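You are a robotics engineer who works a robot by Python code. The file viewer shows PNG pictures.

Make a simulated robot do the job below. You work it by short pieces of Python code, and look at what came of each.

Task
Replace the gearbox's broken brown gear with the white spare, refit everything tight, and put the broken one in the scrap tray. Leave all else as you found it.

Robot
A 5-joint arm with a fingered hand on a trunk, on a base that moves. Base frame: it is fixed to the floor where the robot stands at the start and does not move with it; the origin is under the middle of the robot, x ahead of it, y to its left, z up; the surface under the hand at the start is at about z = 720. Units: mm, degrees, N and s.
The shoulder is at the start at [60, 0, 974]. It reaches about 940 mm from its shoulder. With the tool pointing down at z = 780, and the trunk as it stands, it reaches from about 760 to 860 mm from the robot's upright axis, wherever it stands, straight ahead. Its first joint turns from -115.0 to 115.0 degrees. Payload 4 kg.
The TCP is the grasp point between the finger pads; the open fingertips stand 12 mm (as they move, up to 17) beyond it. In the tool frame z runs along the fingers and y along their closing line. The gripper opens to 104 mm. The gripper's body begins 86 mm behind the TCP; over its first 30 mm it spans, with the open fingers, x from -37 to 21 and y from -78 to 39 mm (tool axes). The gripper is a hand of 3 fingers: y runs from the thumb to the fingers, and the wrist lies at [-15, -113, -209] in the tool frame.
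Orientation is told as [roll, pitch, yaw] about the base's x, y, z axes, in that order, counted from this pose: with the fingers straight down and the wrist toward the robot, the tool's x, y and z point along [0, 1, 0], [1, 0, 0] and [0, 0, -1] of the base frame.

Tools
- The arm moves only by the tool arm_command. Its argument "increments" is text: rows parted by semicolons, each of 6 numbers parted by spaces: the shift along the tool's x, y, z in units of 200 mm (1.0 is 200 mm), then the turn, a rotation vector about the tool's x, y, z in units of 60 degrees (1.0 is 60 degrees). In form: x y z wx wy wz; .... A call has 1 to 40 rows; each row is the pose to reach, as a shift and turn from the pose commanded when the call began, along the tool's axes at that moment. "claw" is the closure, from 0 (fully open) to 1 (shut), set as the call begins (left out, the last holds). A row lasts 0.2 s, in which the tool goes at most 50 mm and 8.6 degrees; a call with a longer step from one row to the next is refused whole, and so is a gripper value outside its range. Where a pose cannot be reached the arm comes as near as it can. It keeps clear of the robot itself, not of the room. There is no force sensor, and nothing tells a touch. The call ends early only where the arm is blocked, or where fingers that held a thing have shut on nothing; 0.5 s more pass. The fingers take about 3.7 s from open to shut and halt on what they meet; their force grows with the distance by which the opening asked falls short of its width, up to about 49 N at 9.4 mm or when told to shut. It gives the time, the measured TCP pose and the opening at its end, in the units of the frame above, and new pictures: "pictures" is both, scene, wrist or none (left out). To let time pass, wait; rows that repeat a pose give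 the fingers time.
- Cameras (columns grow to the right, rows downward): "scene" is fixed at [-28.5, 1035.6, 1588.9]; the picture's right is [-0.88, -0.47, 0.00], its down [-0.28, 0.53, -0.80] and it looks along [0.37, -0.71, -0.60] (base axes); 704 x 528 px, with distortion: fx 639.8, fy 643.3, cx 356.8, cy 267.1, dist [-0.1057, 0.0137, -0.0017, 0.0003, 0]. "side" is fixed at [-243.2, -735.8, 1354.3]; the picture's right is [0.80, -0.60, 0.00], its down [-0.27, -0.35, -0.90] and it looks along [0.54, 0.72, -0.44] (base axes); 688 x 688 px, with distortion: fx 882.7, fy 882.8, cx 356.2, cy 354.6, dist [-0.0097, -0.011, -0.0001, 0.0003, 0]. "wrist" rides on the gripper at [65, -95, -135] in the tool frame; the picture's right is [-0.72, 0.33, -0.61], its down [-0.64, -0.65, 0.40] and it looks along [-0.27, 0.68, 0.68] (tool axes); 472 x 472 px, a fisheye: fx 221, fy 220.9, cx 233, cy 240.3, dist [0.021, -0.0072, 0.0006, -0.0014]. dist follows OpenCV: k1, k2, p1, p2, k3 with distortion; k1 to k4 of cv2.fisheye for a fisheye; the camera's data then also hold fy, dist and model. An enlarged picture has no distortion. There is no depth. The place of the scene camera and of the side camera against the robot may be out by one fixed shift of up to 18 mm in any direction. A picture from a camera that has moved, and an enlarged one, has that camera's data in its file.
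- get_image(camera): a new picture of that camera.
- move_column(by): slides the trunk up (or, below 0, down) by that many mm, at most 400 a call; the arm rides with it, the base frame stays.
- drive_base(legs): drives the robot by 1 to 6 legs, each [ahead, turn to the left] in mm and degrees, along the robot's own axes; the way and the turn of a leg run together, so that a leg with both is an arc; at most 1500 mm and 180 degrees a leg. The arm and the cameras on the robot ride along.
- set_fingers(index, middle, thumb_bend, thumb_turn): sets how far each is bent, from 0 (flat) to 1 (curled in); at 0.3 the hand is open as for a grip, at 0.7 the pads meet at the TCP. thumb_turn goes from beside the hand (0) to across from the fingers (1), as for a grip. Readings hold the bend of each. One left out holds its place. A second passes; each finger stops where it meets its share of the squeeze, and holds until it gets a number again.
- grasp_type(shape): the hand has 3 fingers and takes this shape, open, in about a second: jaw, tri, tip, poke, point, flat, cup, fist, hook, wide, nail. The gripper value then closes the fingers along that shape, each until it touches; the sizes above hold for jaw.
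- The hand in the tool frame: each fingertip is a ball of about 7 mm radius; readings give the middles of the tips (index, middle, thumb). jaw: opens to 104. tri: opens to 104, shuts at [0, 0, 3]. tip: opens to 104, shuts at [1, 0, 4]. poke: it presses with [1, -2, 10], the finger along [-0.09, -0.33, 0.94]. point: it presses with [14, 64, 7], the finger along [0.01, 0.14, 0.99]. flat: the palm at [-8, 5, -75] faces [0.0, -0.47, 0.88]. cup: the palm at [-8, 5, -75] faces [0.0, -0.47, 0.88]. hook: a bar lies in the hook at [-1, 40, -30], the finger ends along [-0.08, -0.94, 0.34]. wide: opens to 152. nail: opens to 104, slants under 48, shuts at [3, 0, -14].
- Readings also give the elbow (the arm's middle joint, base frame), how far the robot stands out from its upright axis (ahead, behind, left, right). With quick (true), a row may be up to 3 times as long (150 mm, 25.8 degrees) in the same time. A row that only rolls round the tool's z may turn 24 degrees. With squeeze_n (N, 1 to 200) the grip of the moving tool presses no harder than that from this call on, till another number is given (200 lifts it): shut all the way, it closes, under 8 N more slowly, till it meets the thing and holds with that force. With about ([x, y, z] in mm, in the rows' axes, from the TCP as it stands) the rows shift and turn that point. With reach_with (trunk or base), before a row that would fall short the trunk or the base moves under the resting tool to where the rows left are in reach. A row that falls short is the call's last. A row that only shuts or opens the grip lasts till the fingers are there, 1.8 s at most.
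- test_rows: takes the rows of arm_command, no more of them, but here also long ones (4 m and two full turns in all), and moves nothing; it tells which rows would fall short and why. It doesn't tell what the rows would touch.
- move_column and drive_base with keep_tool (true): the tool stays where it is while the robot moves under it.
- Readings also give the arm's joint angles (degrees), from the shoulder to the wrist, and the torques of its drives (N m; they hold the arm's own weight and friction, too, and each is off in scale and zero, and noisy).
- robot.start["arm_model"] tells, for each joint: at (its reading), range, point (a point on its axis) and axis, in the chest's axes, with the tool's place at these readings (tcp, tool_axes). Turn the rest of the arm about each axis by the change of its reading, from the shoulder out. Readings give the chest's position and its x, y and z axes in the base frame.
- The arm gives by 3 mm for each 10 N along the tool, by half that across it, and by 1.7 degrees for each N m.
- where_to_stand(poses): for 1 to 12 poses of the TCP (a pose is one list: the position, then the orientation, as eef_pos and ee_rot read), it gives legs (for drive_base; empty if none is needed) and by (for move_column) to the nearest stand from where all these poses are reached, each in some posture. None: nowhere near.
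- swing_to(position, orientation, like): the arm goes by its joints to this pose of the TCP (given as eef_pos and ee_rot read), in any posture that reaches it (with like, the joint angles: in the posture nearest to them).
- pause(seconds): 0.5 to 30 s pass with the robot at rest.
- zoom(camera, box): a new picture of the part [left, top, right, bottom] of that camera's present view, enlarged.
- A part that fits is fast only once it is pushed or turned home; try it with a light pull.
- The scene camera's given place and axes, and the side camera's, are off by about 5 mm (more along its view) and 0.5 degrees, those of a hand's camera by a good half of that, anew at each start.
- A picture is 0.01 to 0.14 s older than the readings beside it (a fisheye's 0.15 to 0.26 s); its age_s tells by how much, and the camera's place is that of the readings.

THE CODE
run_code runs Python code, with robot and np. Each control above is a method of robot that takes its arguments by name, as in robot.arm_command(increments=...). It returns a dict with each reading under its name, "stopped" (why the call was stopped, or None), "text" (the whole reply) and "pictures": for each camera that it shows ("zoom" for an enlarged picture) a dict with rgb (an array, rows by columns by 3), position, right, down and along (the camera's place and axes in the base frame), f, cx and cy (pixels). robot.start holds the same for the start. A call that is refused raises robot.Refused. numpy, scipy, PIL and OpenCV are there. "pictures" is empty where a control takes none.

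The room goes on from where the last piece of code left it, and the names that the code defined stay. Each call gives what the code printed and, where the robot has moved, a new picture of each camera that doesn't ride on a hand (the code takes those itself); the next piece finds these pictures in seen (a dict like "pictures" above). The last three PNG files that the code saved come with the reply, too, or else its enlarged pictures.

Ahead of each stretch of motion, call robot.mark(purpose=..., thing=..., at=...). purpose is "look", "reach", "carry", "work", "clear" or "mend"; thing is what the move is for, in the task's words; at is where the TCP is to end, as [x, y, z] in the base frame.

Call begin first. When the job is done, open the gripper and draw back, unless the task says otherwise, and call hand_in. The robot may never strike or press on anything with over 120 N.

Request:
begin()

```text
The code runs in /workdir/runs/start0.
clock: 0.0
eef_pos: [683.5, 3.3, 953.2]
ee_rot: [-0.5, 0.0, -0.4]
grip_width: 103.6
shape: jaw
bend: [0.3, 0.3, 0.3, 0.97]
fingertips: [[6.5, 57.8, 2.8], [-10.3, 59.6, 4.4], [0.7, -59.2, 1.9]]
joint angles: [1.0, 23.6, 0.0, 89.9, 0.0, 29.5, -0.8]
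joint torques: [-0.3, -16.63, -0.25, -6.68, -0.11, -0.84, 0.29]
elbow: [232.9, -4.0, 1269.8]
trunk travel left (down, up): [-487.0, 503.0]
robot x, y, heading: [1.1, 0.2, 0.1]
stands out: [760.0, 286.0, 326.0, 326.0]
chest position: [0.8, 0.1, 973.2]
chest axes: [[1.0, 0.0, 0.0], [0.0, 1.0, -0.0001], [0.0, 0.0001, 1.0]]
at 0 s; pictures: scene, side
```

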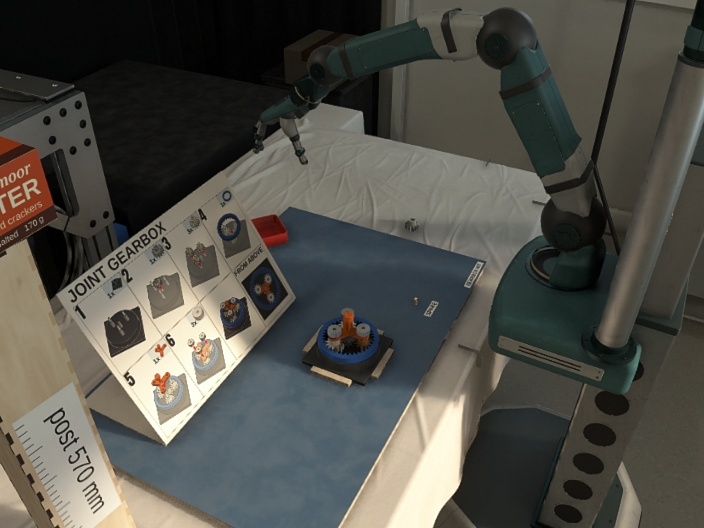

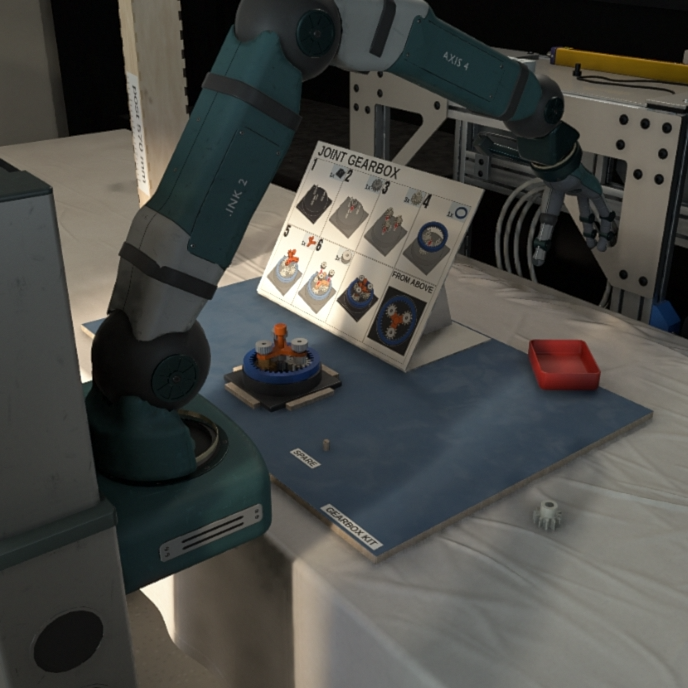

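```python
from PIL import Image
import json
print({k:(v if k not in('pictures',) else list(v.keys())) for k,v in robot.start.items()})
def save(p,name):
    Image.fromarray(p['rgb']).save(name)
z1=robot.zoom(camera='scene',box=[50,160,310,450]); save(z1['pictures']['zoom'],'a.png')
z2=robot.zoom(camera='scene',box=[295,285,405,395]); save(z2['pictures']['zoom'],'b.png')
z3=robot.zoom(camera='side',box=[215,300,345,430]); save(z3['pictures']['zoom'],'c.png')
print({k:v for k,v in z3['pictures']['zoom'].items() if k!='rgb'})
```

```text
{'stopped': None, 'text': 'clock: 0.0\neef_pos: [683.5, 3.3, 953.2]\nee_rot: [-0.5, 0.0, -0.4]\ngrip_width: 103.6\nshape: jaw\nbend: [0.3, 0.3, 0.3, 0.97]\nfingertips: [[6.5, 57.8, 2.8], [-10.3, 59.6, 4.4], [0.7, -59.2, 1.9]]\njoint angles: [1.0, 23.6, 0.0, 89.9, 0.0, 29.5, -0.8]\njoint torques: [-0.3, -16.63, -0.25, -6.68, -0.11, -0.84, 0.29]\nelbow: [232.9, -4.0, 1269.8]\ntrunk travel left (down, up): [-487.0, 503.0]\nrobot x, y, heading: [1.1, 0.2, 0.1]\nstands out: [760.0, 286.0, 326.0, 326.0]\nchest position: [0.8, 0.1, 973.2]\nchest axes: [[1.0, 0.0, 0.0], [0.0, 1.0, -0.0001], [0.0, 0.0001, 1.0]]', 'clock': 0.0, 'eef_pos': [683.5, 3.3, 953.2], 'ee_rot': [-0.5, 0.0, -0.4], 'grip_width': 103.6, 'shape': 'jaw', 'bend': [0.3, 0.3, 0.3, 0.97], 'fingertips': [[6.5, 57.8, 2.8], [-10.3, 59.6, 4.4], [0.7, -59.2, 1.9]], 'joint angles': [1.0, 23.6, 0.0, 89.9, 0.0, 29.5, -0.8], 'joint torques': [-0.3, -16.63, -0.25, -6.68, -0.11, -0.84, 0.29], 'elbow': [232.9, -4.0, 1269.8], 'trunk travel left (down, up)': [-487.0, 503.0], 'robot x, y, heading': [1.1, 0.2, 0.1], 'stands out': [760.0, 286.0, 326.0, 326.0], 'chest position': [0.8, 0.1, 973.2], 'chest axes': [[1.0, 0.0, 0.0], [0.0, 1.0, -0.0001], [0.0, 0.0001, 1.0]], 'pictures': ['scene', 'wrist',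 'side'], 'arm_model': {'at': [1.03, 23.57, 0.0, 89.9, 0.0, 29.54, -0.84], 'range': [[-112.0, 112.0], [-18.0, 155.0], [0.0, 0.0], [2.0, 147.0], [0.0, 0.0], [-115.0, 115.0], [-172.0, 172.0]], 'point': [[60.0, -0.1, -99.9], [60.0, -0.1, 0.1], [100.7, -0.8, 93.4], [229.9, -3.2, 296.2], [348.8, -5.3, 285.3], [570.0, -9.3, 189.3], [612.1, -10.0, 133.4]], 'axis': [[0.0, 0.0001, -1.0], [0.018, 0.9998, 0.0001], [0.0, 0.0, 0.0], [0.018, 0.9998, 0.0001], [0.0, 0.0, 0.0], [0.018, 0.9998, 0.0001], [0.6016, -0.0108, -0.7987]], 'slides': [False, False, False, False, False, False, False], 'tcp': [683.5, 3.3, -20.1], 'tool_axes': [[0.0063, 0.9999, -0.0088], [1.0, -0.0063, -0.0002], [-0.0002, -0.0088, -1.0]]}}
{'position': array([-243.2, -735.8, 1354.3]), 'right': array([ 0.7979, -0.6028,  0.    ]), 'down': array([-0.2663, -0.3524, -0.8972]), 'along': array([ 0.5408,  0.7158, -0.4417]), 'f': 4669.9, 'cx': 747.1, 'cy': 288.8, 'age_s': 0.054}
at 0 s; pictures: a.png, b.png, c.png
```

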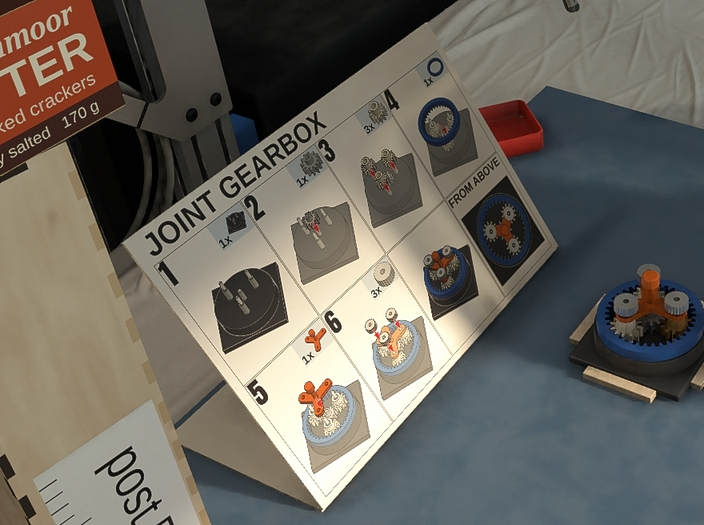

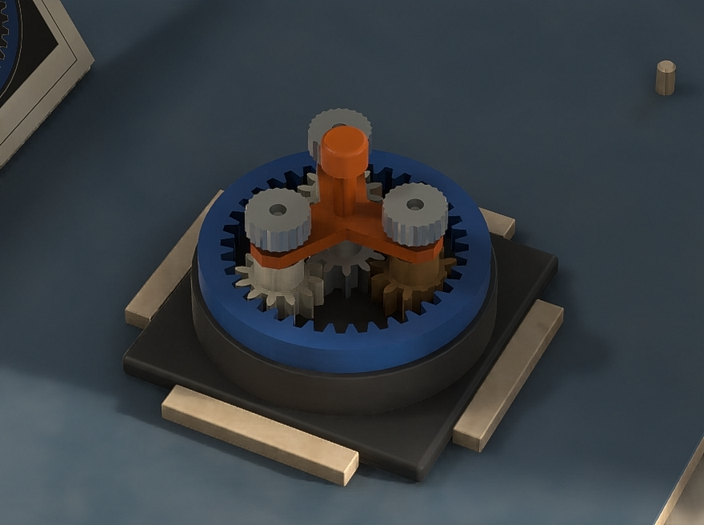

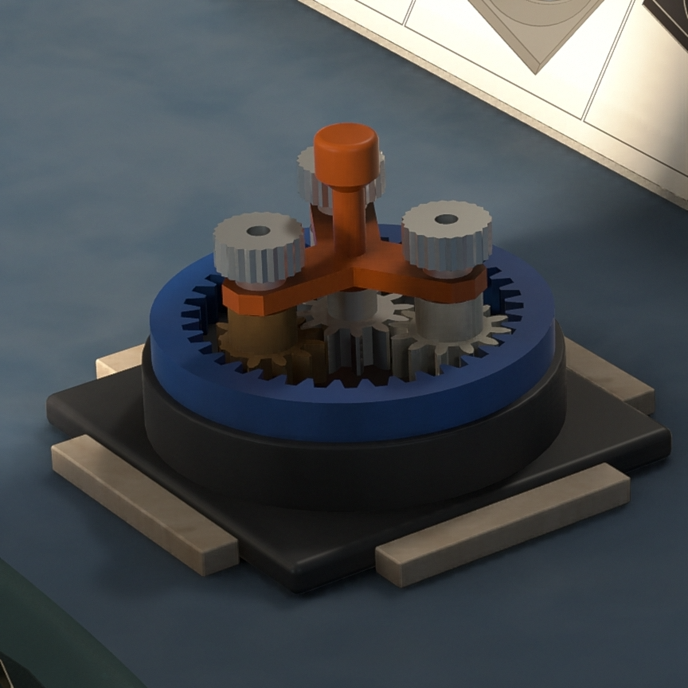

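```python
z1=robot.zoom(camera='side',box=[260,215,380,335]); save(z1['pictures']['zoom'],'a.png')
z2=robot.zoom(camera='scene',box=[140,290,260,410]); save(z2['pictures']['zoom'],'b.png')
z3=robot.zoom(camera='side',box=[285,135,485,335]); save(z3['pictures']['zoom'],'c.png')
```

```text
at 0 s; pictures: a.png, b.png, c.png
```

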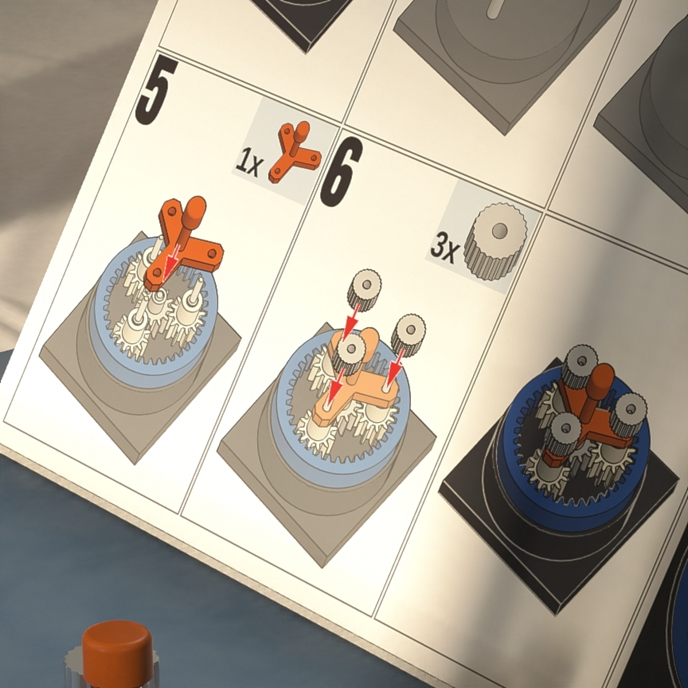

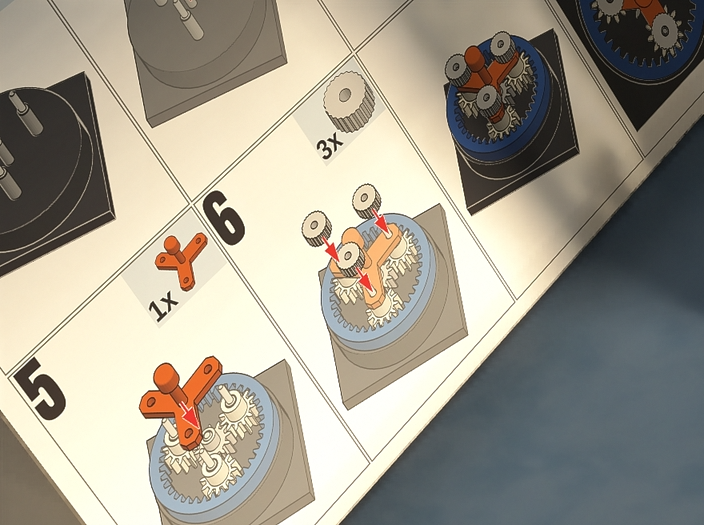

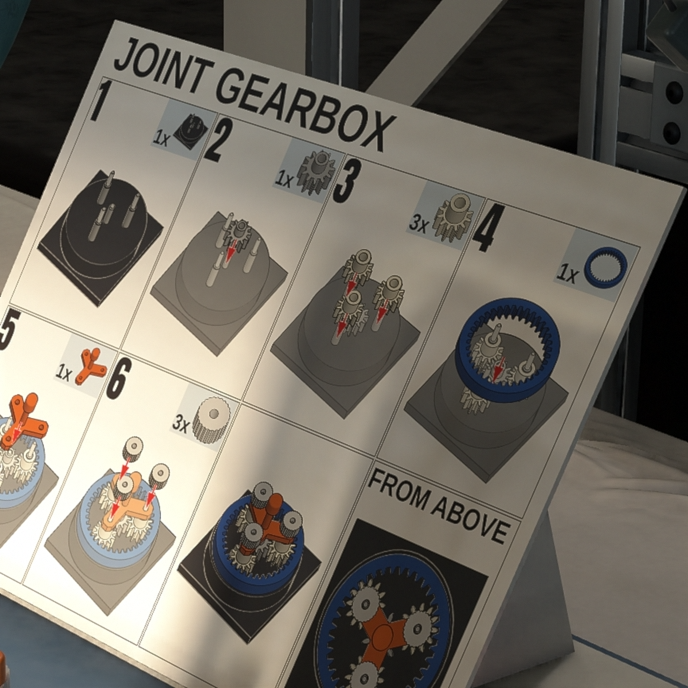

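```python
z1=robot.zoom(camera='side',box=[490,460,605,575]); save(z1['pictures']['zoom'],'a.png')
z2=robot.zoom(camera='side',box=[275,400,390,515]); save(z2['pictures']['zoom'],'b.png')
z3=robot.zoom(camera='scene',box=[90,250,210,370]); save(z3['pictures']['zoom'],'c.png')
```

```text
at 0 s; pictures: a.png, b.png, c.png
```

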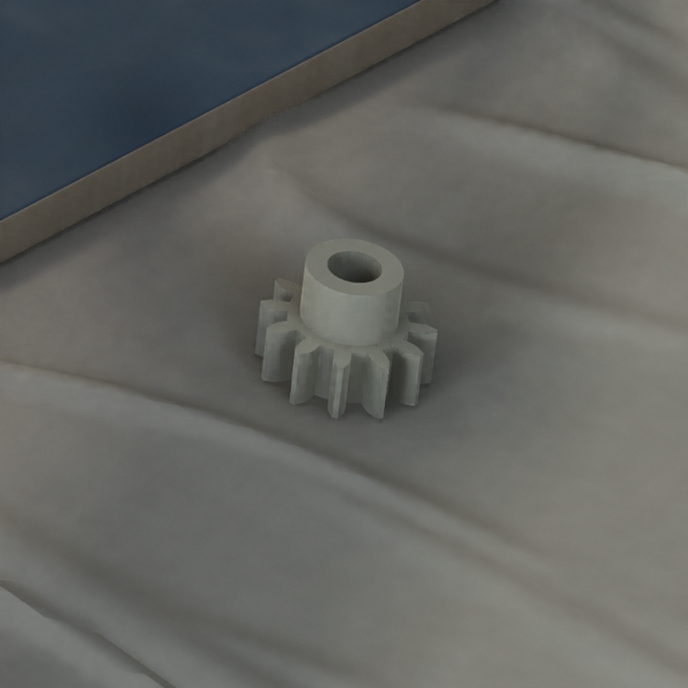

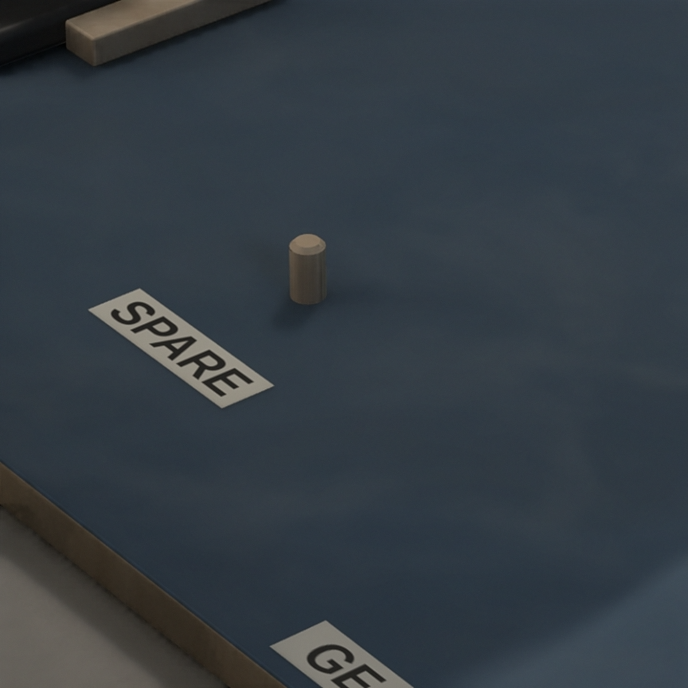

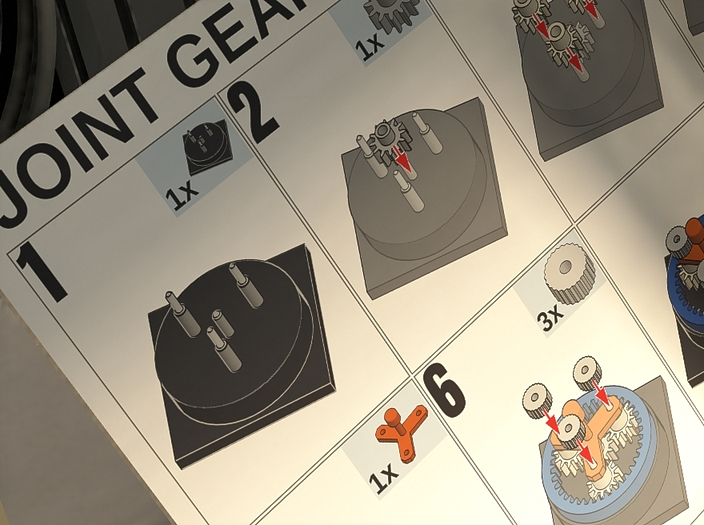

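```python
w=robot.get_image(camera='wrist'); save(w['pictures']['wrist'],'a.png'); print({k:v for k,v in w['pictures']['wrist'].items() if k!='rgb'})
z2=robot.zoom(camera='side',box=[505,305,625,425]); save(z2['pictures']['zoom'],'b.png')
z3=robot.zoom(camera='scene',box=[360,190,480,310]); save(z3['pictures']['zoom'],'c.png')
print({k:v for k,v in robot.start['pictures']['scene'].items() if k!='rgb'})
print({k:v for k,v in robot.start['pictures']['side'].items() if k!='rgb'})
```

```text
{'position': array([ 590.5,   69.3, 1087.1]), 'right': array([ 0.3215, -0.7156,  0.62  ]), 'down': array([-0.6576, -0.6399, -0.3975]), 'along': array([ 0.6813, -0.2799, -0.6764]), 'f': 221.0, 'cx': 233.0, 'cy': 240.3, 'fy': 220.9, 'dist': array([ 0.021 , -0.0072,  0.0006, -0.0014]), 'model': 'fisheye', 'age_s': 0.227}
{'position': array([ -28.5, 1035.6, 1588.9]), 'right': array([-0.8849, -0.4658,  0.    ]), 'down': array([-0.2807,  0.5333, -0.798 ]), 'along': array([ 0.3717, -0.7061, -0.6027]), 'f': 639.8, 'cx': 356.8, 'cy': 267.1, 'fy': 643.3, 'dist': array([-0.1057,  0.0137, -0.0017,  0.0003,  0.    ]), 'model': 'radial', 'age_s': 0.088}
{'position': array([-243.2, -735.8, 1354.3]), 'right': array([ 0.7979, -0.6028,  0.    ]), 'down': array([-0.2663, -0.3524, -0.8972]), 'along': array([ 0.5408,  0.7158, -0.4417]), 'f': 882.7, 'cx': 356.2, 'cy': 354.6, 'fy': 882.8, 'dist': array([-0.0097, -0.011 , -0.0001,  0.0003,  0.    ]), 'model': 'radial', 'age_s': 0.054}
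at 0 s; pictures: a.png, b.png, c.png
```

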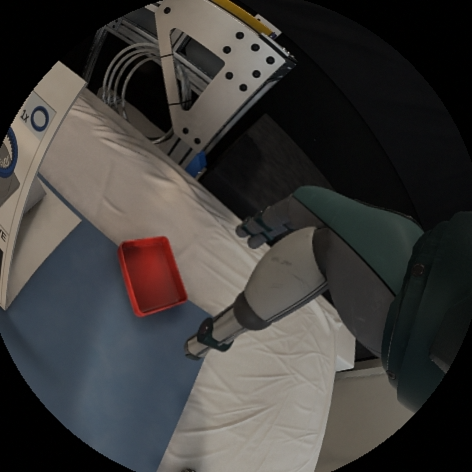

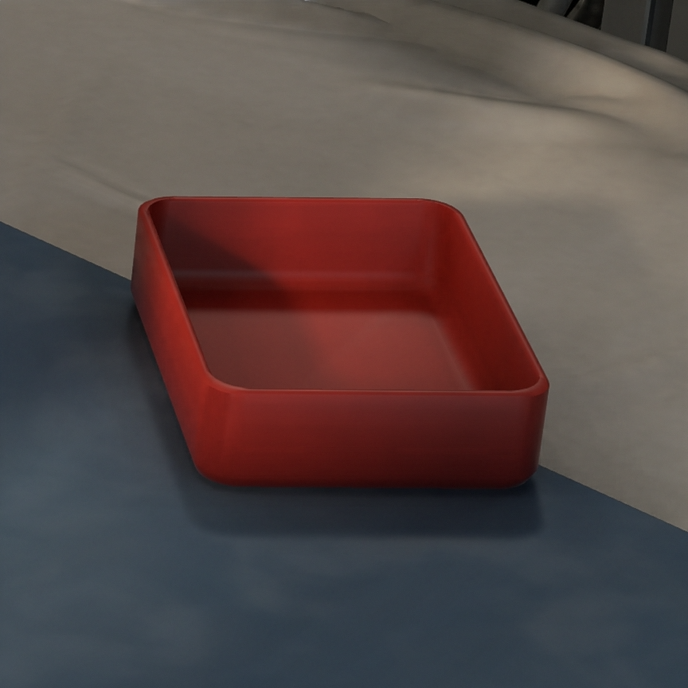

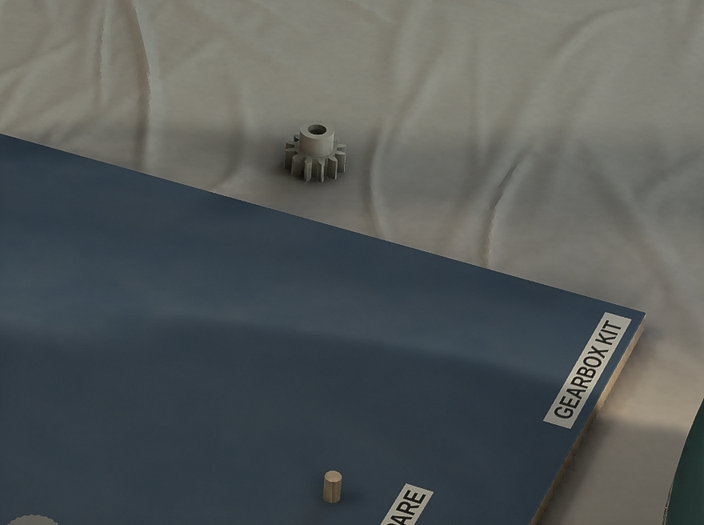

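```python
import cv2
from scipy.spatial.transform import Rotation as Rot
from scipy.optimize import least_squares
np.set_printoptions(precision=2,suppress=True,linewidth=150)
def camR(p): return np.array([p['right'],p['down'],p['along']],float)
def ray(p,uv):
    K=np.array([[p['f'],0,p['cx']],[0,p.get('fy',p['f']),p['cy']],[0,0,1.]])
    pt=np.array([[uv]],float)
    m=p.get('model')
    if m=='fisheye': n=cv2.fisheye.undistortPoints(pt,K,np.array(p['dist'],float))[0,0]
    elif m=='radial': n=cv2.undistortPoints(pt,K,np.array(p['dist'],float))[0,0]
    else: n=np.array([(uv[0]-p['cx'])/p['f'],(uv[1]-p['cy'])/p.get('fy',p['f'])])
    d=camR(p).T@np.array([n[0],n[1],1.]); return np.array(p['position'],float),d/np.linalg.norm(d)
def proj(p,X):
    X=np.atleast_2d(np.array(X,float)); c=(X-p['position'])@camR(p).T
    K=np.array([[p['f'],0,p['cx']],[0,p.get('fy',p['f']),p['cy']],[0,0,1.]])
    m=p.get('model')
    if m=='fisheye': return cv2.fisheye.projectPoints(c[None],np.zeros(3),np.zeros(3),K,np.array(p['dist'],float))[0][0]
    return cv2.projectPoints(c,np.zeros(3),np.zeros(3),K,np.array(p['dist'],float) if m else None)[0][:,0]
def tri(*obs):
    A=np.zeros((3,3));b=np.zeros(3);rs=[]
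    for p,uv in obs:
        o,d=ray(p,uv);M=np.eye(3)-np.outer(d,d);A+=M;b+=M@o;rs.append((o,M))
    X=np.linalg.solve(A,b);return X,[round(float(np.linalg.norm(M@(X-o))),2) for o,M in rs]
def onz(p,uv,z):
    o,d=ray(p,uv);return o+d*(z-o[2])/d[2]
def Z(cam,box): return robot.zoom(camera=cam,box=[int(round(b)) for b in box])['pictures']['zoom']
sc=Z('scene',[295,285,405,395]); sd=Z('side',[215,300,345,430])
print({k:v for k,v in sc.items() if k!='rgb'})
for n,a,b in [('nutA(brown)',(415,204),(258,231)),('nutB',(278,209),(342,157)),('knob',(345,141),(346,137)),('nutC',(340,129),(447,219)),('corner',(420,473),(48,402))]:
    print(n,tri((sc,a),(sd,b)))
g1=Z('scene',[360,190,480,310]); g2=Z('side',[490,460,605,575]); g3=Z('side',[275,400,390,515])
print('spare top',tri((g1,(317,129)),(g2,(354,266))))
print('peg top',tri((g1,(333,474)),(g3,(308,240))))
S0=robot.start['pictures']
print('mat corner',tri((g1,(645,314)),(S0['side'],(377,557))))
print('tray',tri((S0['scene'],(265,224)),(S0['side'],(564,356))))
```

```text
{'position': array([ -28.5, 1035.6, 1588.9]), 'right': array([-0.88, -0.47,  0.  ]), 'down': array([-0.28,  0.53, -0.8 ]), 'along': array([ 0.37, -0.71, -0.6 ]), 'f': 3046.4, 'cx': 384.6, 'cy': -84.7, 'age_s': 0.088}
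nutA(brown) (array([355.46, 273.74, 801.99]), [5.64, 5.64])
nutB (array([400.03, 300.78, 802.34]), [5.53, 5.53])
knob (array([385.32, 274.46, 822.09]), [5.46, 5.46])
nutC (array([401.4 , 249.08, 801.93]), [5.51, 5.51])
corner (array([320.07, 337.  , 733.02]), [5.47, 5.47])
spare top (array([ 460.21, -189.71,  737.6 ]), [5.28, 5.28])
peg top (array([331.2 ,  83.05, 739.82]), [5.34, 5.34])
mat corner (array([ 247.98, -129.69,  723.53]), [4.51, 4.51])
tray (array([738.11,  31.95, 765.58]), [7.3, 7.3])
at 0 s; pictures: 016_zoom.png, 017_zoom.png, 018_zoom.png
```

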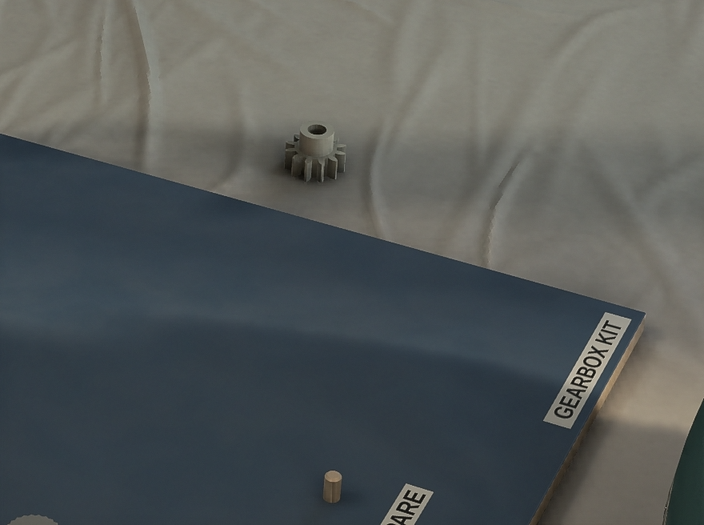

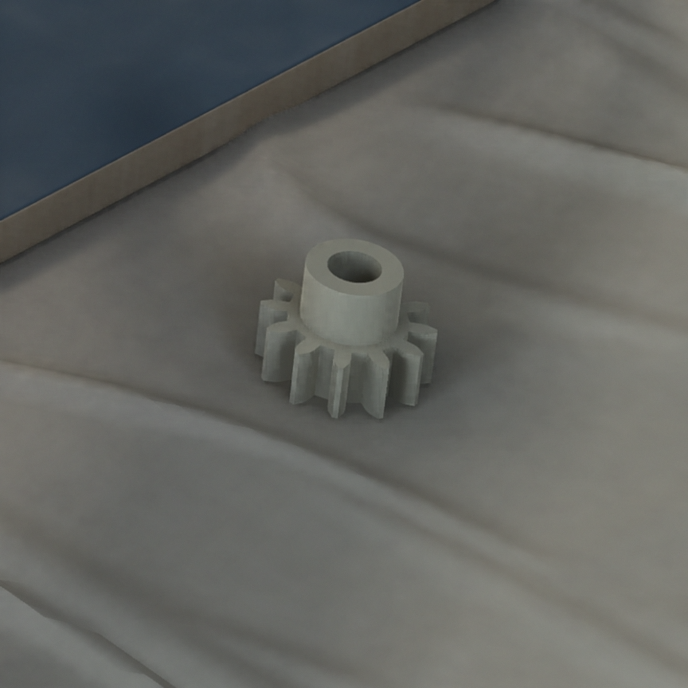

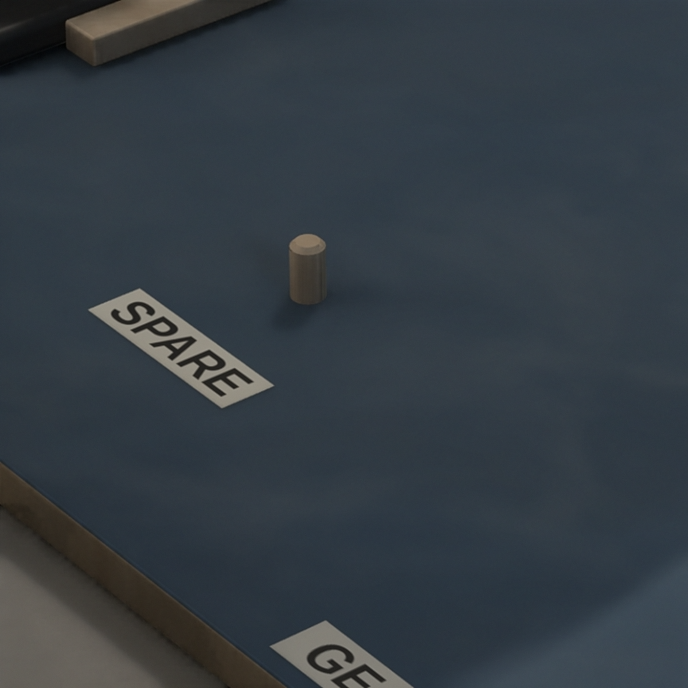

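```python
R0=np.array([[0,1,0],[1,0,0],[0,0,-1.]]).T
def Rof(rpy): return Rot.from_euler('xyz',rpy,degrees=True).as_matrix()@R0
def rpyof(R): return Rot.from_matrix(R@R0.T).as_euler('xyz',degrees=True)
def tips(r): return np.array(r['eef_pos'])+np.array(r['fingertips'])@Rof(r['ee_rot']).T
print(Rof(robot.start['ee_rot']).T*100)
T=tips(robot.start);print(T)
h1=Z('scene',[235,75,345,185]);h2=Z('side',[515,160,630,275])
def overlay(p,pts,name,r=None,col=(255,0,0)):
    im=p['rgb'].copy()
    for X in np.atleast_2d(pts):
        u=proj(p,X)[0];d=(np.array(X)-p['position'])@p['along']
        cv2.drawMarker(im,tuple(int(round(a)) for a in u),col,cv2.MARKER_CROSS,8,1)
        if r: cv2.circle(im,tuple(int(round(a*16)) for a in u),int(16*r*p['f']/d),col,1,cv2.LINE_AA,4)
    Image.fromarray(im).save(name)
overlay(h1,T,'a.png',7);overlay(h2,T,'b.png',7)
h3=Z('wrist',[150,190,330,370]);overlay(h3,T,'c.png',7)
print({k:v for k,v in h3.items() if k!='rgb'})
```

```text
[[   0.7    99.99   -0.87]
 [ 100.     -0.7     0.  ]
 [  -0.01   -0.87 -100.  ]]
[[741.34   9.37 950.34]
 [743.03  -7.45 948.89]
 [624.31   4.4  951.29]]
{'position': array([ 590.5,   69.3, 1087.1]), 'right': array([ 0.32, -0.72,  0.62]), 'down': array([-0.66, -0.64, -0.4 ]), 'along': array([ 0.68, -0.28, -0.68]), 'f': 482.7, 'cx': 215.0, 'cy': 123.7, 'age_s': 0.227}
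at 0 s; pictures: a.png, b.png, c.png
```

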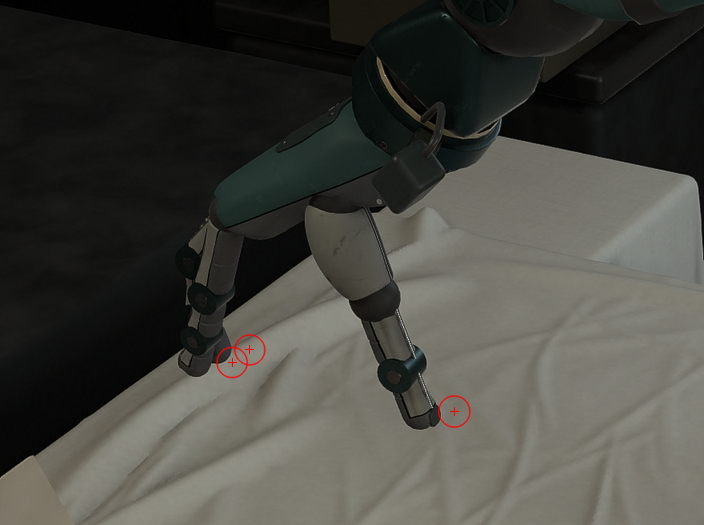

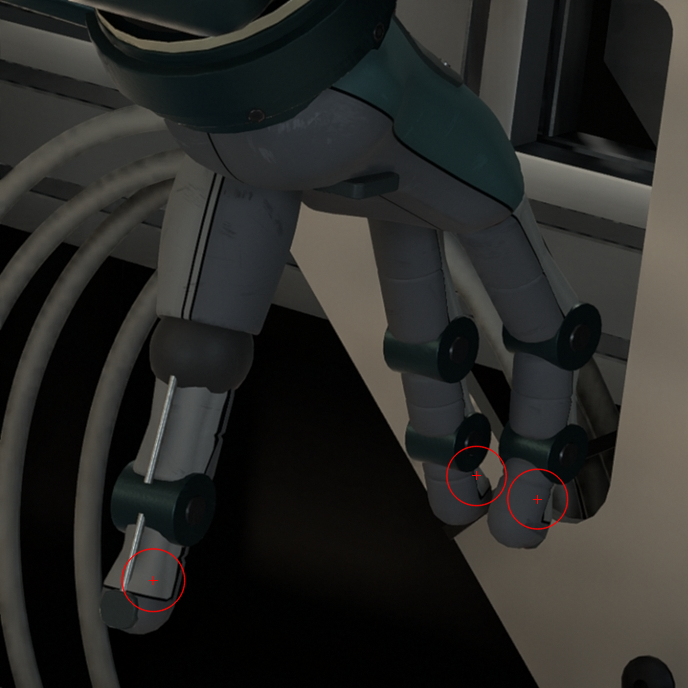

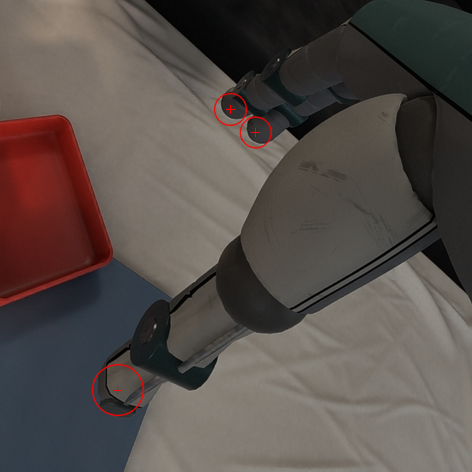

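```python
c1=Z('scene',[318,302,382,366]);c2=Z('side',[245,315,320,390]);c3=Z('side',[290,175,345,230])
save(c1,'a.png');save(c2,'b.png');save(c3,'c.png')
for c in (c1,c2): print({k:v for k,v in c.items() if k!='rgb'},c['rgb'].shape)
```

```text
{'position': array([ -28.5, 1035.6, 1588.9]), 'right': array([-0.88, -0.47,  0.  ]), 'down': array([-0.28,  0.53, -0.8 ]), 'along': array([ 0.37, -0.71, -0.6 ]), 'f': 5246.4, 'cx': 407.9, 'cy': -284.7, 'age_s': 0.088} (525, 704, 3)
{'position': array([-243.2, -735.8, 1354.3]), 'right': array([ 0.8, -0.6,  0. ]), 'down': array([-0.27, -0.35, -0.9 ]), 'along': array([ 0.54,  0.72, -0.44]), 'f': 8094.8, 'cx': 1019.7, 'cy': 362.9, 'age_s': 0.054} (688, 688, 3)
at 0 s; pictures: a.png, b.png, c.png
```

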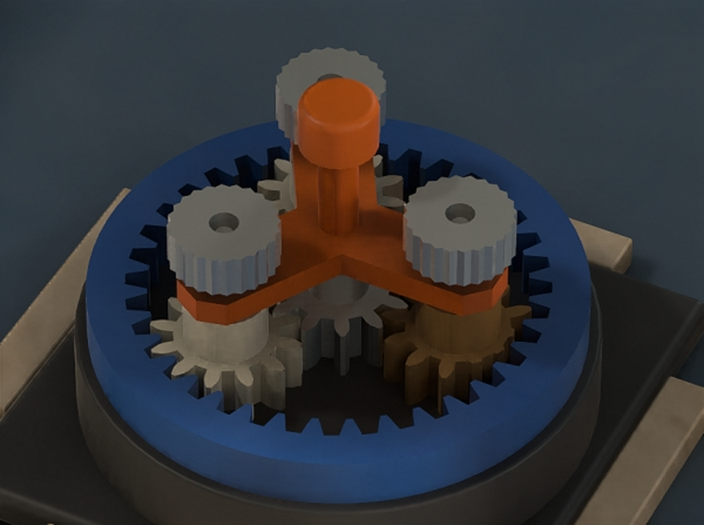

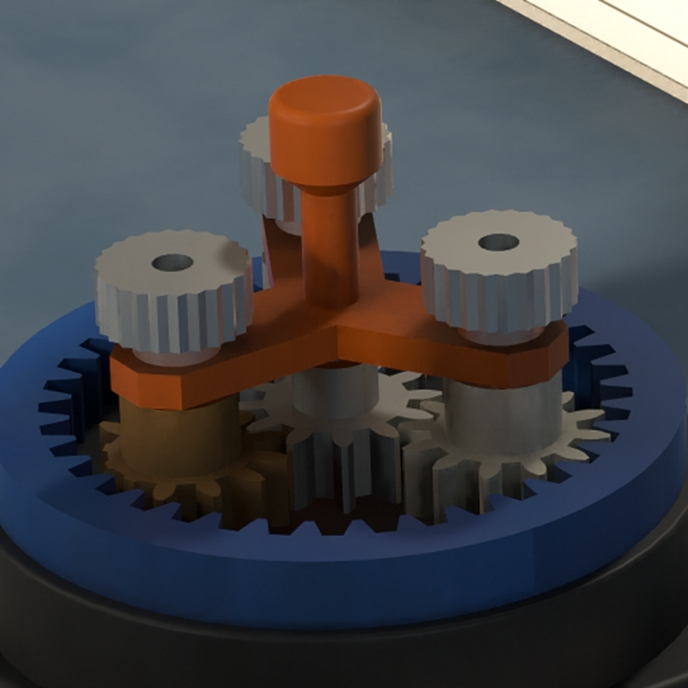

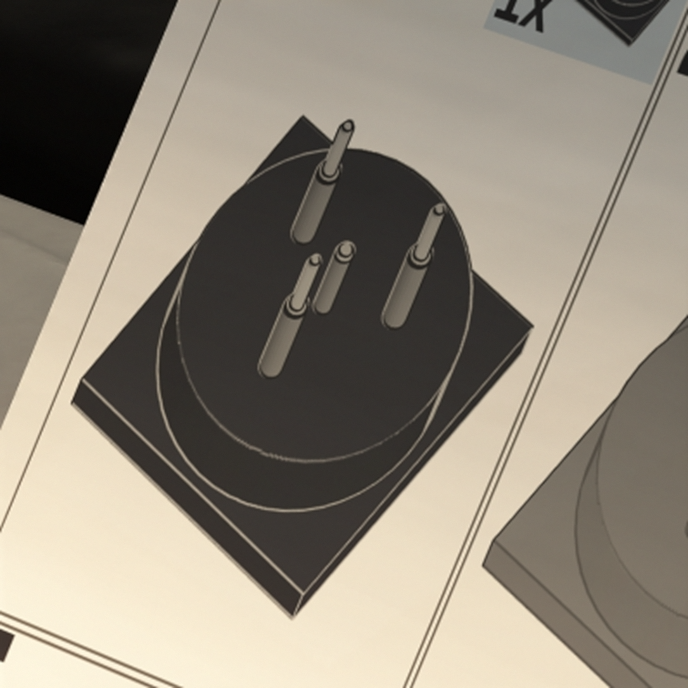

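```python
AM=robot.start['arm_model']
def fk(q,chest=None,cax=None):
    R=np.eye(3);t=np.zeros(3)
    for i in range(7):
        a=np.array(AM['axis'][i])
        if np.linalg.norm(a)<.5: continue
        Ri=Rot.from_rotvec(a/np.linalg.norm(a)*np.radians(q[i]-AM['at'][i])).as_matrix();p=np.array(AM['point'][i])
        t=t+R@(p-Ri@p);R=R@Ri
    P=R@np.array(AM['tcp'])+t;Rt=R@np.array(AM['tool_axes']).T
    if chest is not None:
        C=np.array(cax).T;P=C@P+chest;Rt=C@Rt
    return P,Rt
TA=np.array(AM['tool_axes'])
print('roll axis in tool',TA@np.array(AM['axis'][6])*100,'pt',TA@(np.array(AM['point'][5])-AM['tcp']))
wa=Z('wrist',[100,220,220,340]);wb=Z('wrist',[0,40,130,170]);save(wa,'a.png');save(wb,'b.png')
t1=Z('scene',[215,165,325,275]);save(t1,'c.png')
t2=Z('side',[505,305,625,425])
for n,a,b in [('man TL',(57,291),(319,141)),('man TR',(223,171),(484,189)),('man BR',(296,298),(405,372)),('man BL',(165,445),(257,291))]:
    print(n,tri((S0['scene'],a),(S0['side'],b)))
print(robot.where_to_stand(poses=[[401,249,800,0,0,34]])['text'])
```

```text
roll axis in tool [ 0.   60.18 79.87] pt [ -15.16 -113.46 -209.27]
man TL (array([693.45, 609.86, 995.71]), [8.97, 8.97])
man TR (array([704.62, 192.99, 992.83]), [5.08, 5.08])
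man BR (array([556.23, 188.71, 729.48]), [7.03, 7.03])
man BL (array([546.16, 610.76, 730.67]), [7.49, 7.49])
legs: []
by: 0.0
at 0 s; pictures: scene, side, a.png, b.png, c.png
```

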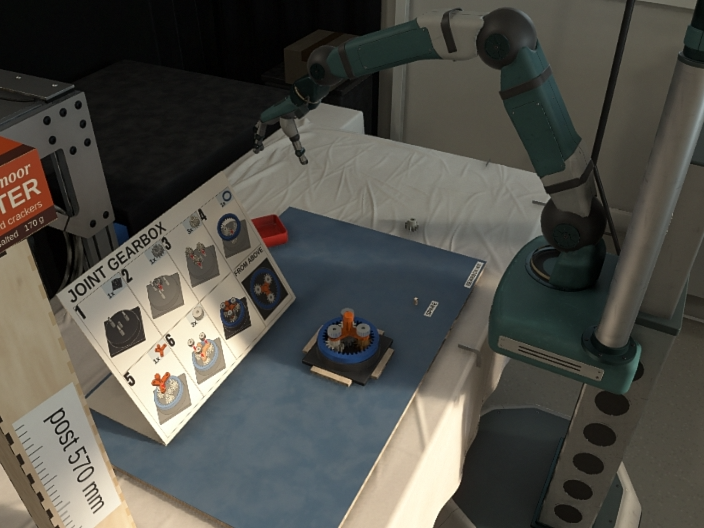

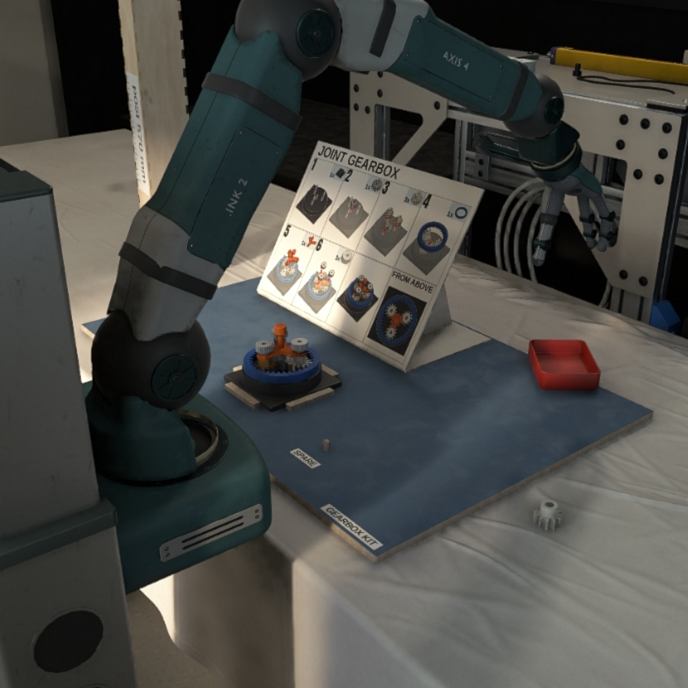

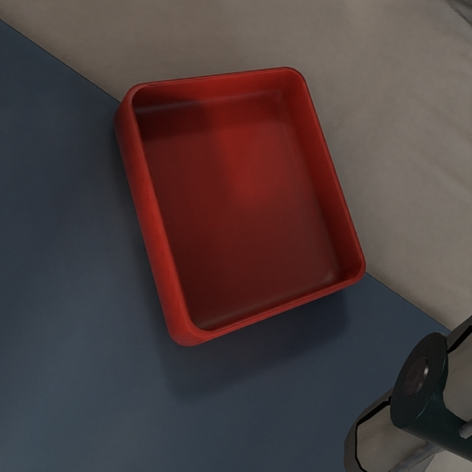

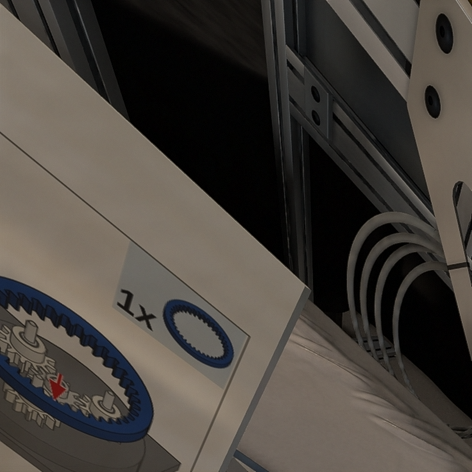

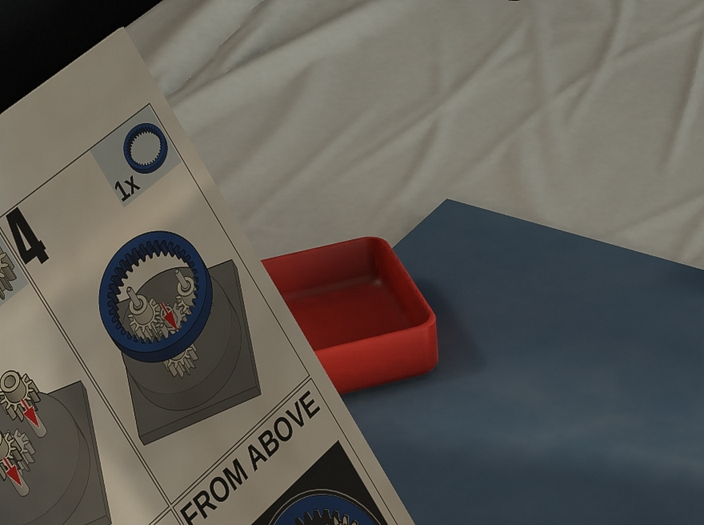

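```python
def mosaic(ps,name,cols=2,sz=None):
    ims=[p['rgb'] if isinstance(p,dict) else p for p in ps]
    H=max(i.shape[0] for i in ims);W=max(i.shape[1] for i in ims)
    rows=(len(ims)+cols-1)//cols
    M=np.zeros((H*rows,W*cols,3),np.uint8)
    for k,i in enumerate(ims): M[(k//cols)*H:(k//cols)*H+i.shape[0],(k%cols)*W:(k%cols)*W+i.shape[1]]=i
    Image.fromarray(M).save(name)
m1=Z('side',[560,340,680,460]); m2=Z('side',[400,150,520,270]); m3=Z('wrist',[170,280,250,360])
save(m1,'a.png');save(m2,'b.png');
m4=Z('side',[300,460,420,580]);save(m4,'c.png')
```

```text
at 0 s; pictures: a.png, b.png, c.png
```

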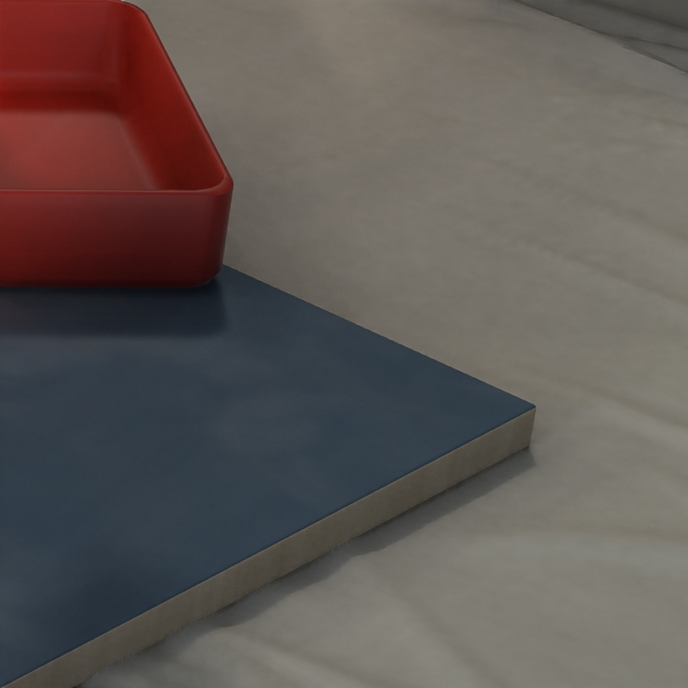

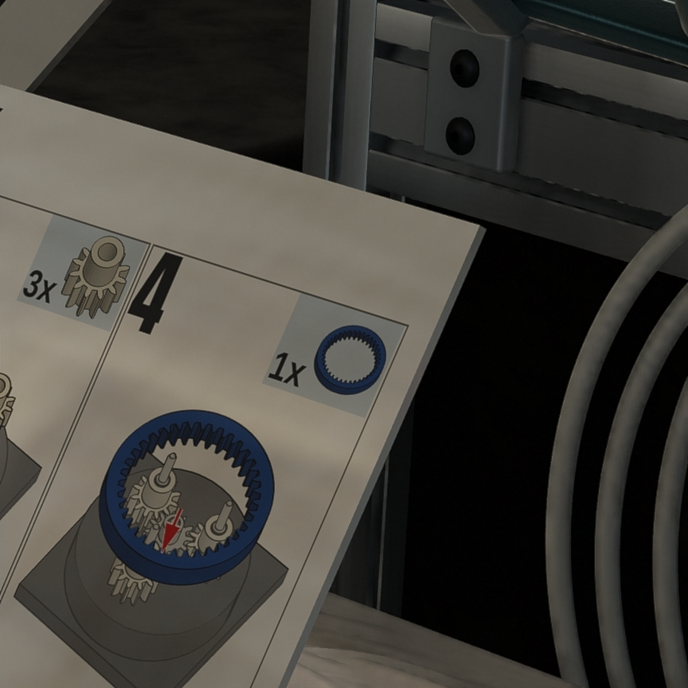

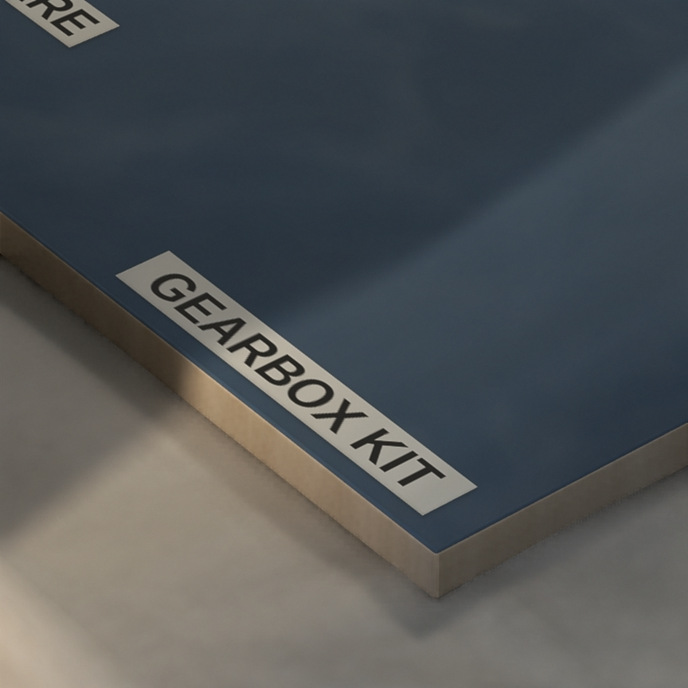

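```python
def camname(p):
    if np.allclose(p['position'],S0['scene']['position'],atol=.2): return 'scene'
    if np.allclose(p['position'],S0['side']['position'],atol=.2): return 'side'
    return 'wrist'
CAL={'scene':np.zeros(6),'side':np.zeros(6),'wrist':np.zeros(6)}
def cal(p,C=None):
    if p.get('cal'): return p
    c=(C or CAL)[camname(p)];R=camR(p);U,_,Vt=np.linalg.svd(R);R=U@Vt
    q=dict(p);q['position']=np.array(p['position'])+R.T@c[:3]
    R2=Rot.from_rotvec(np.radians(c[3:])).as_matrix().T@R
    q['right'],q['down'],q['along']=R2;q['cal']=True;return q
def pj(p,X):
    if p.get('model'): return proj(p,X)
    c=(np.atleast_2d(X)-p['position'])@camR(p).T
    return c[:,:2]/c[:,2:]*p['f']+[p['cx'],p['cy']]
FE={ # name: observations (pic, uv, sigma px)
'nutA':[(c1,(460.3,213),1.5),(c2,(172.5,262.5),1.5)],
'nutC':[(c1,(330.5,82.5),3),(c2,(498.5,241.8),1.5)],
'nutB':[(c1,(223.8,222.3),1.5),(c2,(316,139),5)],
'knob':[(c1,(339.5,102),3),(c2,(325.5,96),3)],
'spare':[(g1,(317.3,129.5),1),(g2,(354.5,266.5),1)],
'peg':[(g1,(333.5,474),1),(g3,(308,240.5),1)],
'mat1':[(g1,(645.5,313.5),1),(m4,(439,553),1)],
'mat2':[(t1,(447,199),1),(m1,(536,405.5),1)],
'lab1':[(g1,(631,319),1),(m4,(423,515),1)],
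'lab2':[(g1,(606,312.5),1),(m4,(477.5,487.5),1)],
'lab3':[(g1,(543,421),1),(m4,(168.5,250.5),1)],
'lab4':[(g1,(569,428.5),1),(m4,(115.5,274),1)],
'sp1':[(g1,(407.5,484),1),(g3,(274.5,385.5),1)],
'sp2':[(g1,(433.5,492),1),(g3,(222.5,408),1)],
'fr':[(t1,(149.5,103.5),1),(m2,(408.5,325),1),(wb,(248,335),1)],
'TR':[(t1,(123,28),2),(m2,(479,226),1.5),(wb,(306,286.5),1)],
}
KN=[(h1,(418,414),T[2],3),(h1,(194,362),T[0],3),(h1,(215,349),T[1],4),(h2,(139,603),T[2],5),(h2,(457,497),T[0],5),(h2,(517,519),T[1],5),(h3,(234,106),T[0],3),(h3,(259,130),T[1],3)]
FLAT=[['mat1','mat2','lab1','lab2','lab3','lab4','sp1','sp2'],['nutA','nutB','nutC']]
def BA(verbose=True):
    global CAL,PTS
    names=list(FE);X0=np.concatenate([tri(*[(cal(p),uv) for p,uv,s in FE[n]])[0] for n in names])
    def unpack(x): return {'scene':x[:6],'side':x[6:12],'wrist':x[12:18]},x[18:21],dict(zip(names,x[21:].reshape(-1,3)))
    def res(x):
        C,sh,P=unpack(x);r=[]
        for n in names:
            for p,uv,s in FE[n]: r+=list((pj(cal(p,C),P[n])[0]-uv)/s)
        for p,uv,X,s in KN: r+=list((pj(cal(p,C),X)[0]-uv)/s)
        for k in('scene','side'):
            r+=list((C[k][:3]-camR(S0[k])@sh)/[4,4,6])+list(C[k][3:]/.4)
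        r+=list(C['wrist'][:3]/[2,2,3])+list(C['wrist'][3:]/.25)+list(sh/10)
        for g in FLAT:
            z=np.array([P[n][2] for n in g]);r+=list((z-z.mean())/.3)
        return np.array(r)
    s=least_squares(res,np.concatenate([CAL['scene'],CAL['side'],CAL['wrist'],np.zeros(3),X0]))
    CAL,sh,PTS=unpack(s.x);cov=np.linalg.inv(s.jac.T@s.jac);sg=np.sqrt(np.diag(cov))
    if verbose:
        print('cost',s.cost,len(s.fun),'max',np.abs(s.fun).max(),CAL,sh)
        for i,n in enumerate(names): print(n,PTS[n],sg[21+3*i:24+3*i])
    return s
s=BA()
```

```text
cost 9.176309816710852 116 max 1.4365725021899038 {'scene': array([ 7.38, -1.3 ,  2.86,  0.06,  0.4 , -0.29]), 'side': array([-4.17,  0.4 , -9.27,  0.17,  0.27, -0.07]), 'wrist': array([-2.23,  1.58, -2.02,  0.04,  0.01, -0.22])} [-6.27 -3.71  1.69]
nutA [346.38 264.52 807.81] [1.67 1.67 1.1 ]
nutC [392.   239.81 807.83] [1.52 1.56 1.1 ]
nutB [390.8  291.47 807.76] [1.6  1.66 1.14]
knob [376.32 265.09 828.42] [1.64 1.68 1.12]
spare [ 448.55 -198.69  744.72] [1.36 1.34 1.29]
peg [321.17  73.76 746.49] [1.63 1.53 1.22]
mat1 [ 237.1  -138.32  732.27] [1.93 1.8  1.33]
mat2 [ 754.97 -124.39  732.55] [1.35 1.   1.26]
lab1 [ 241.46 -127.97  732.65] [1.91 1.78 1.32]
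lab2 [ 255.12 -127.77  732.63] [1.87 1.74 1.32]
lab3 [252.75 -27.66 732.61] [1.85 1.73 1.29]
lab4 [239.18 -27.75 732.63] [1.9  1.77 1.29]
sp1 [293.66  48.08 732.7 ] [1.71 1.63 1.27]
sp2 [280.01  47.86 732.61] [1.76 1.67 1.28]
fr [679.82 192.25 971.1 ] [0.88 1.   0.71]
TR [695.71 183.66 997.13] [1.01 1.07 0.77]
at 0 s; pictures: none, as the robot has not moved
```

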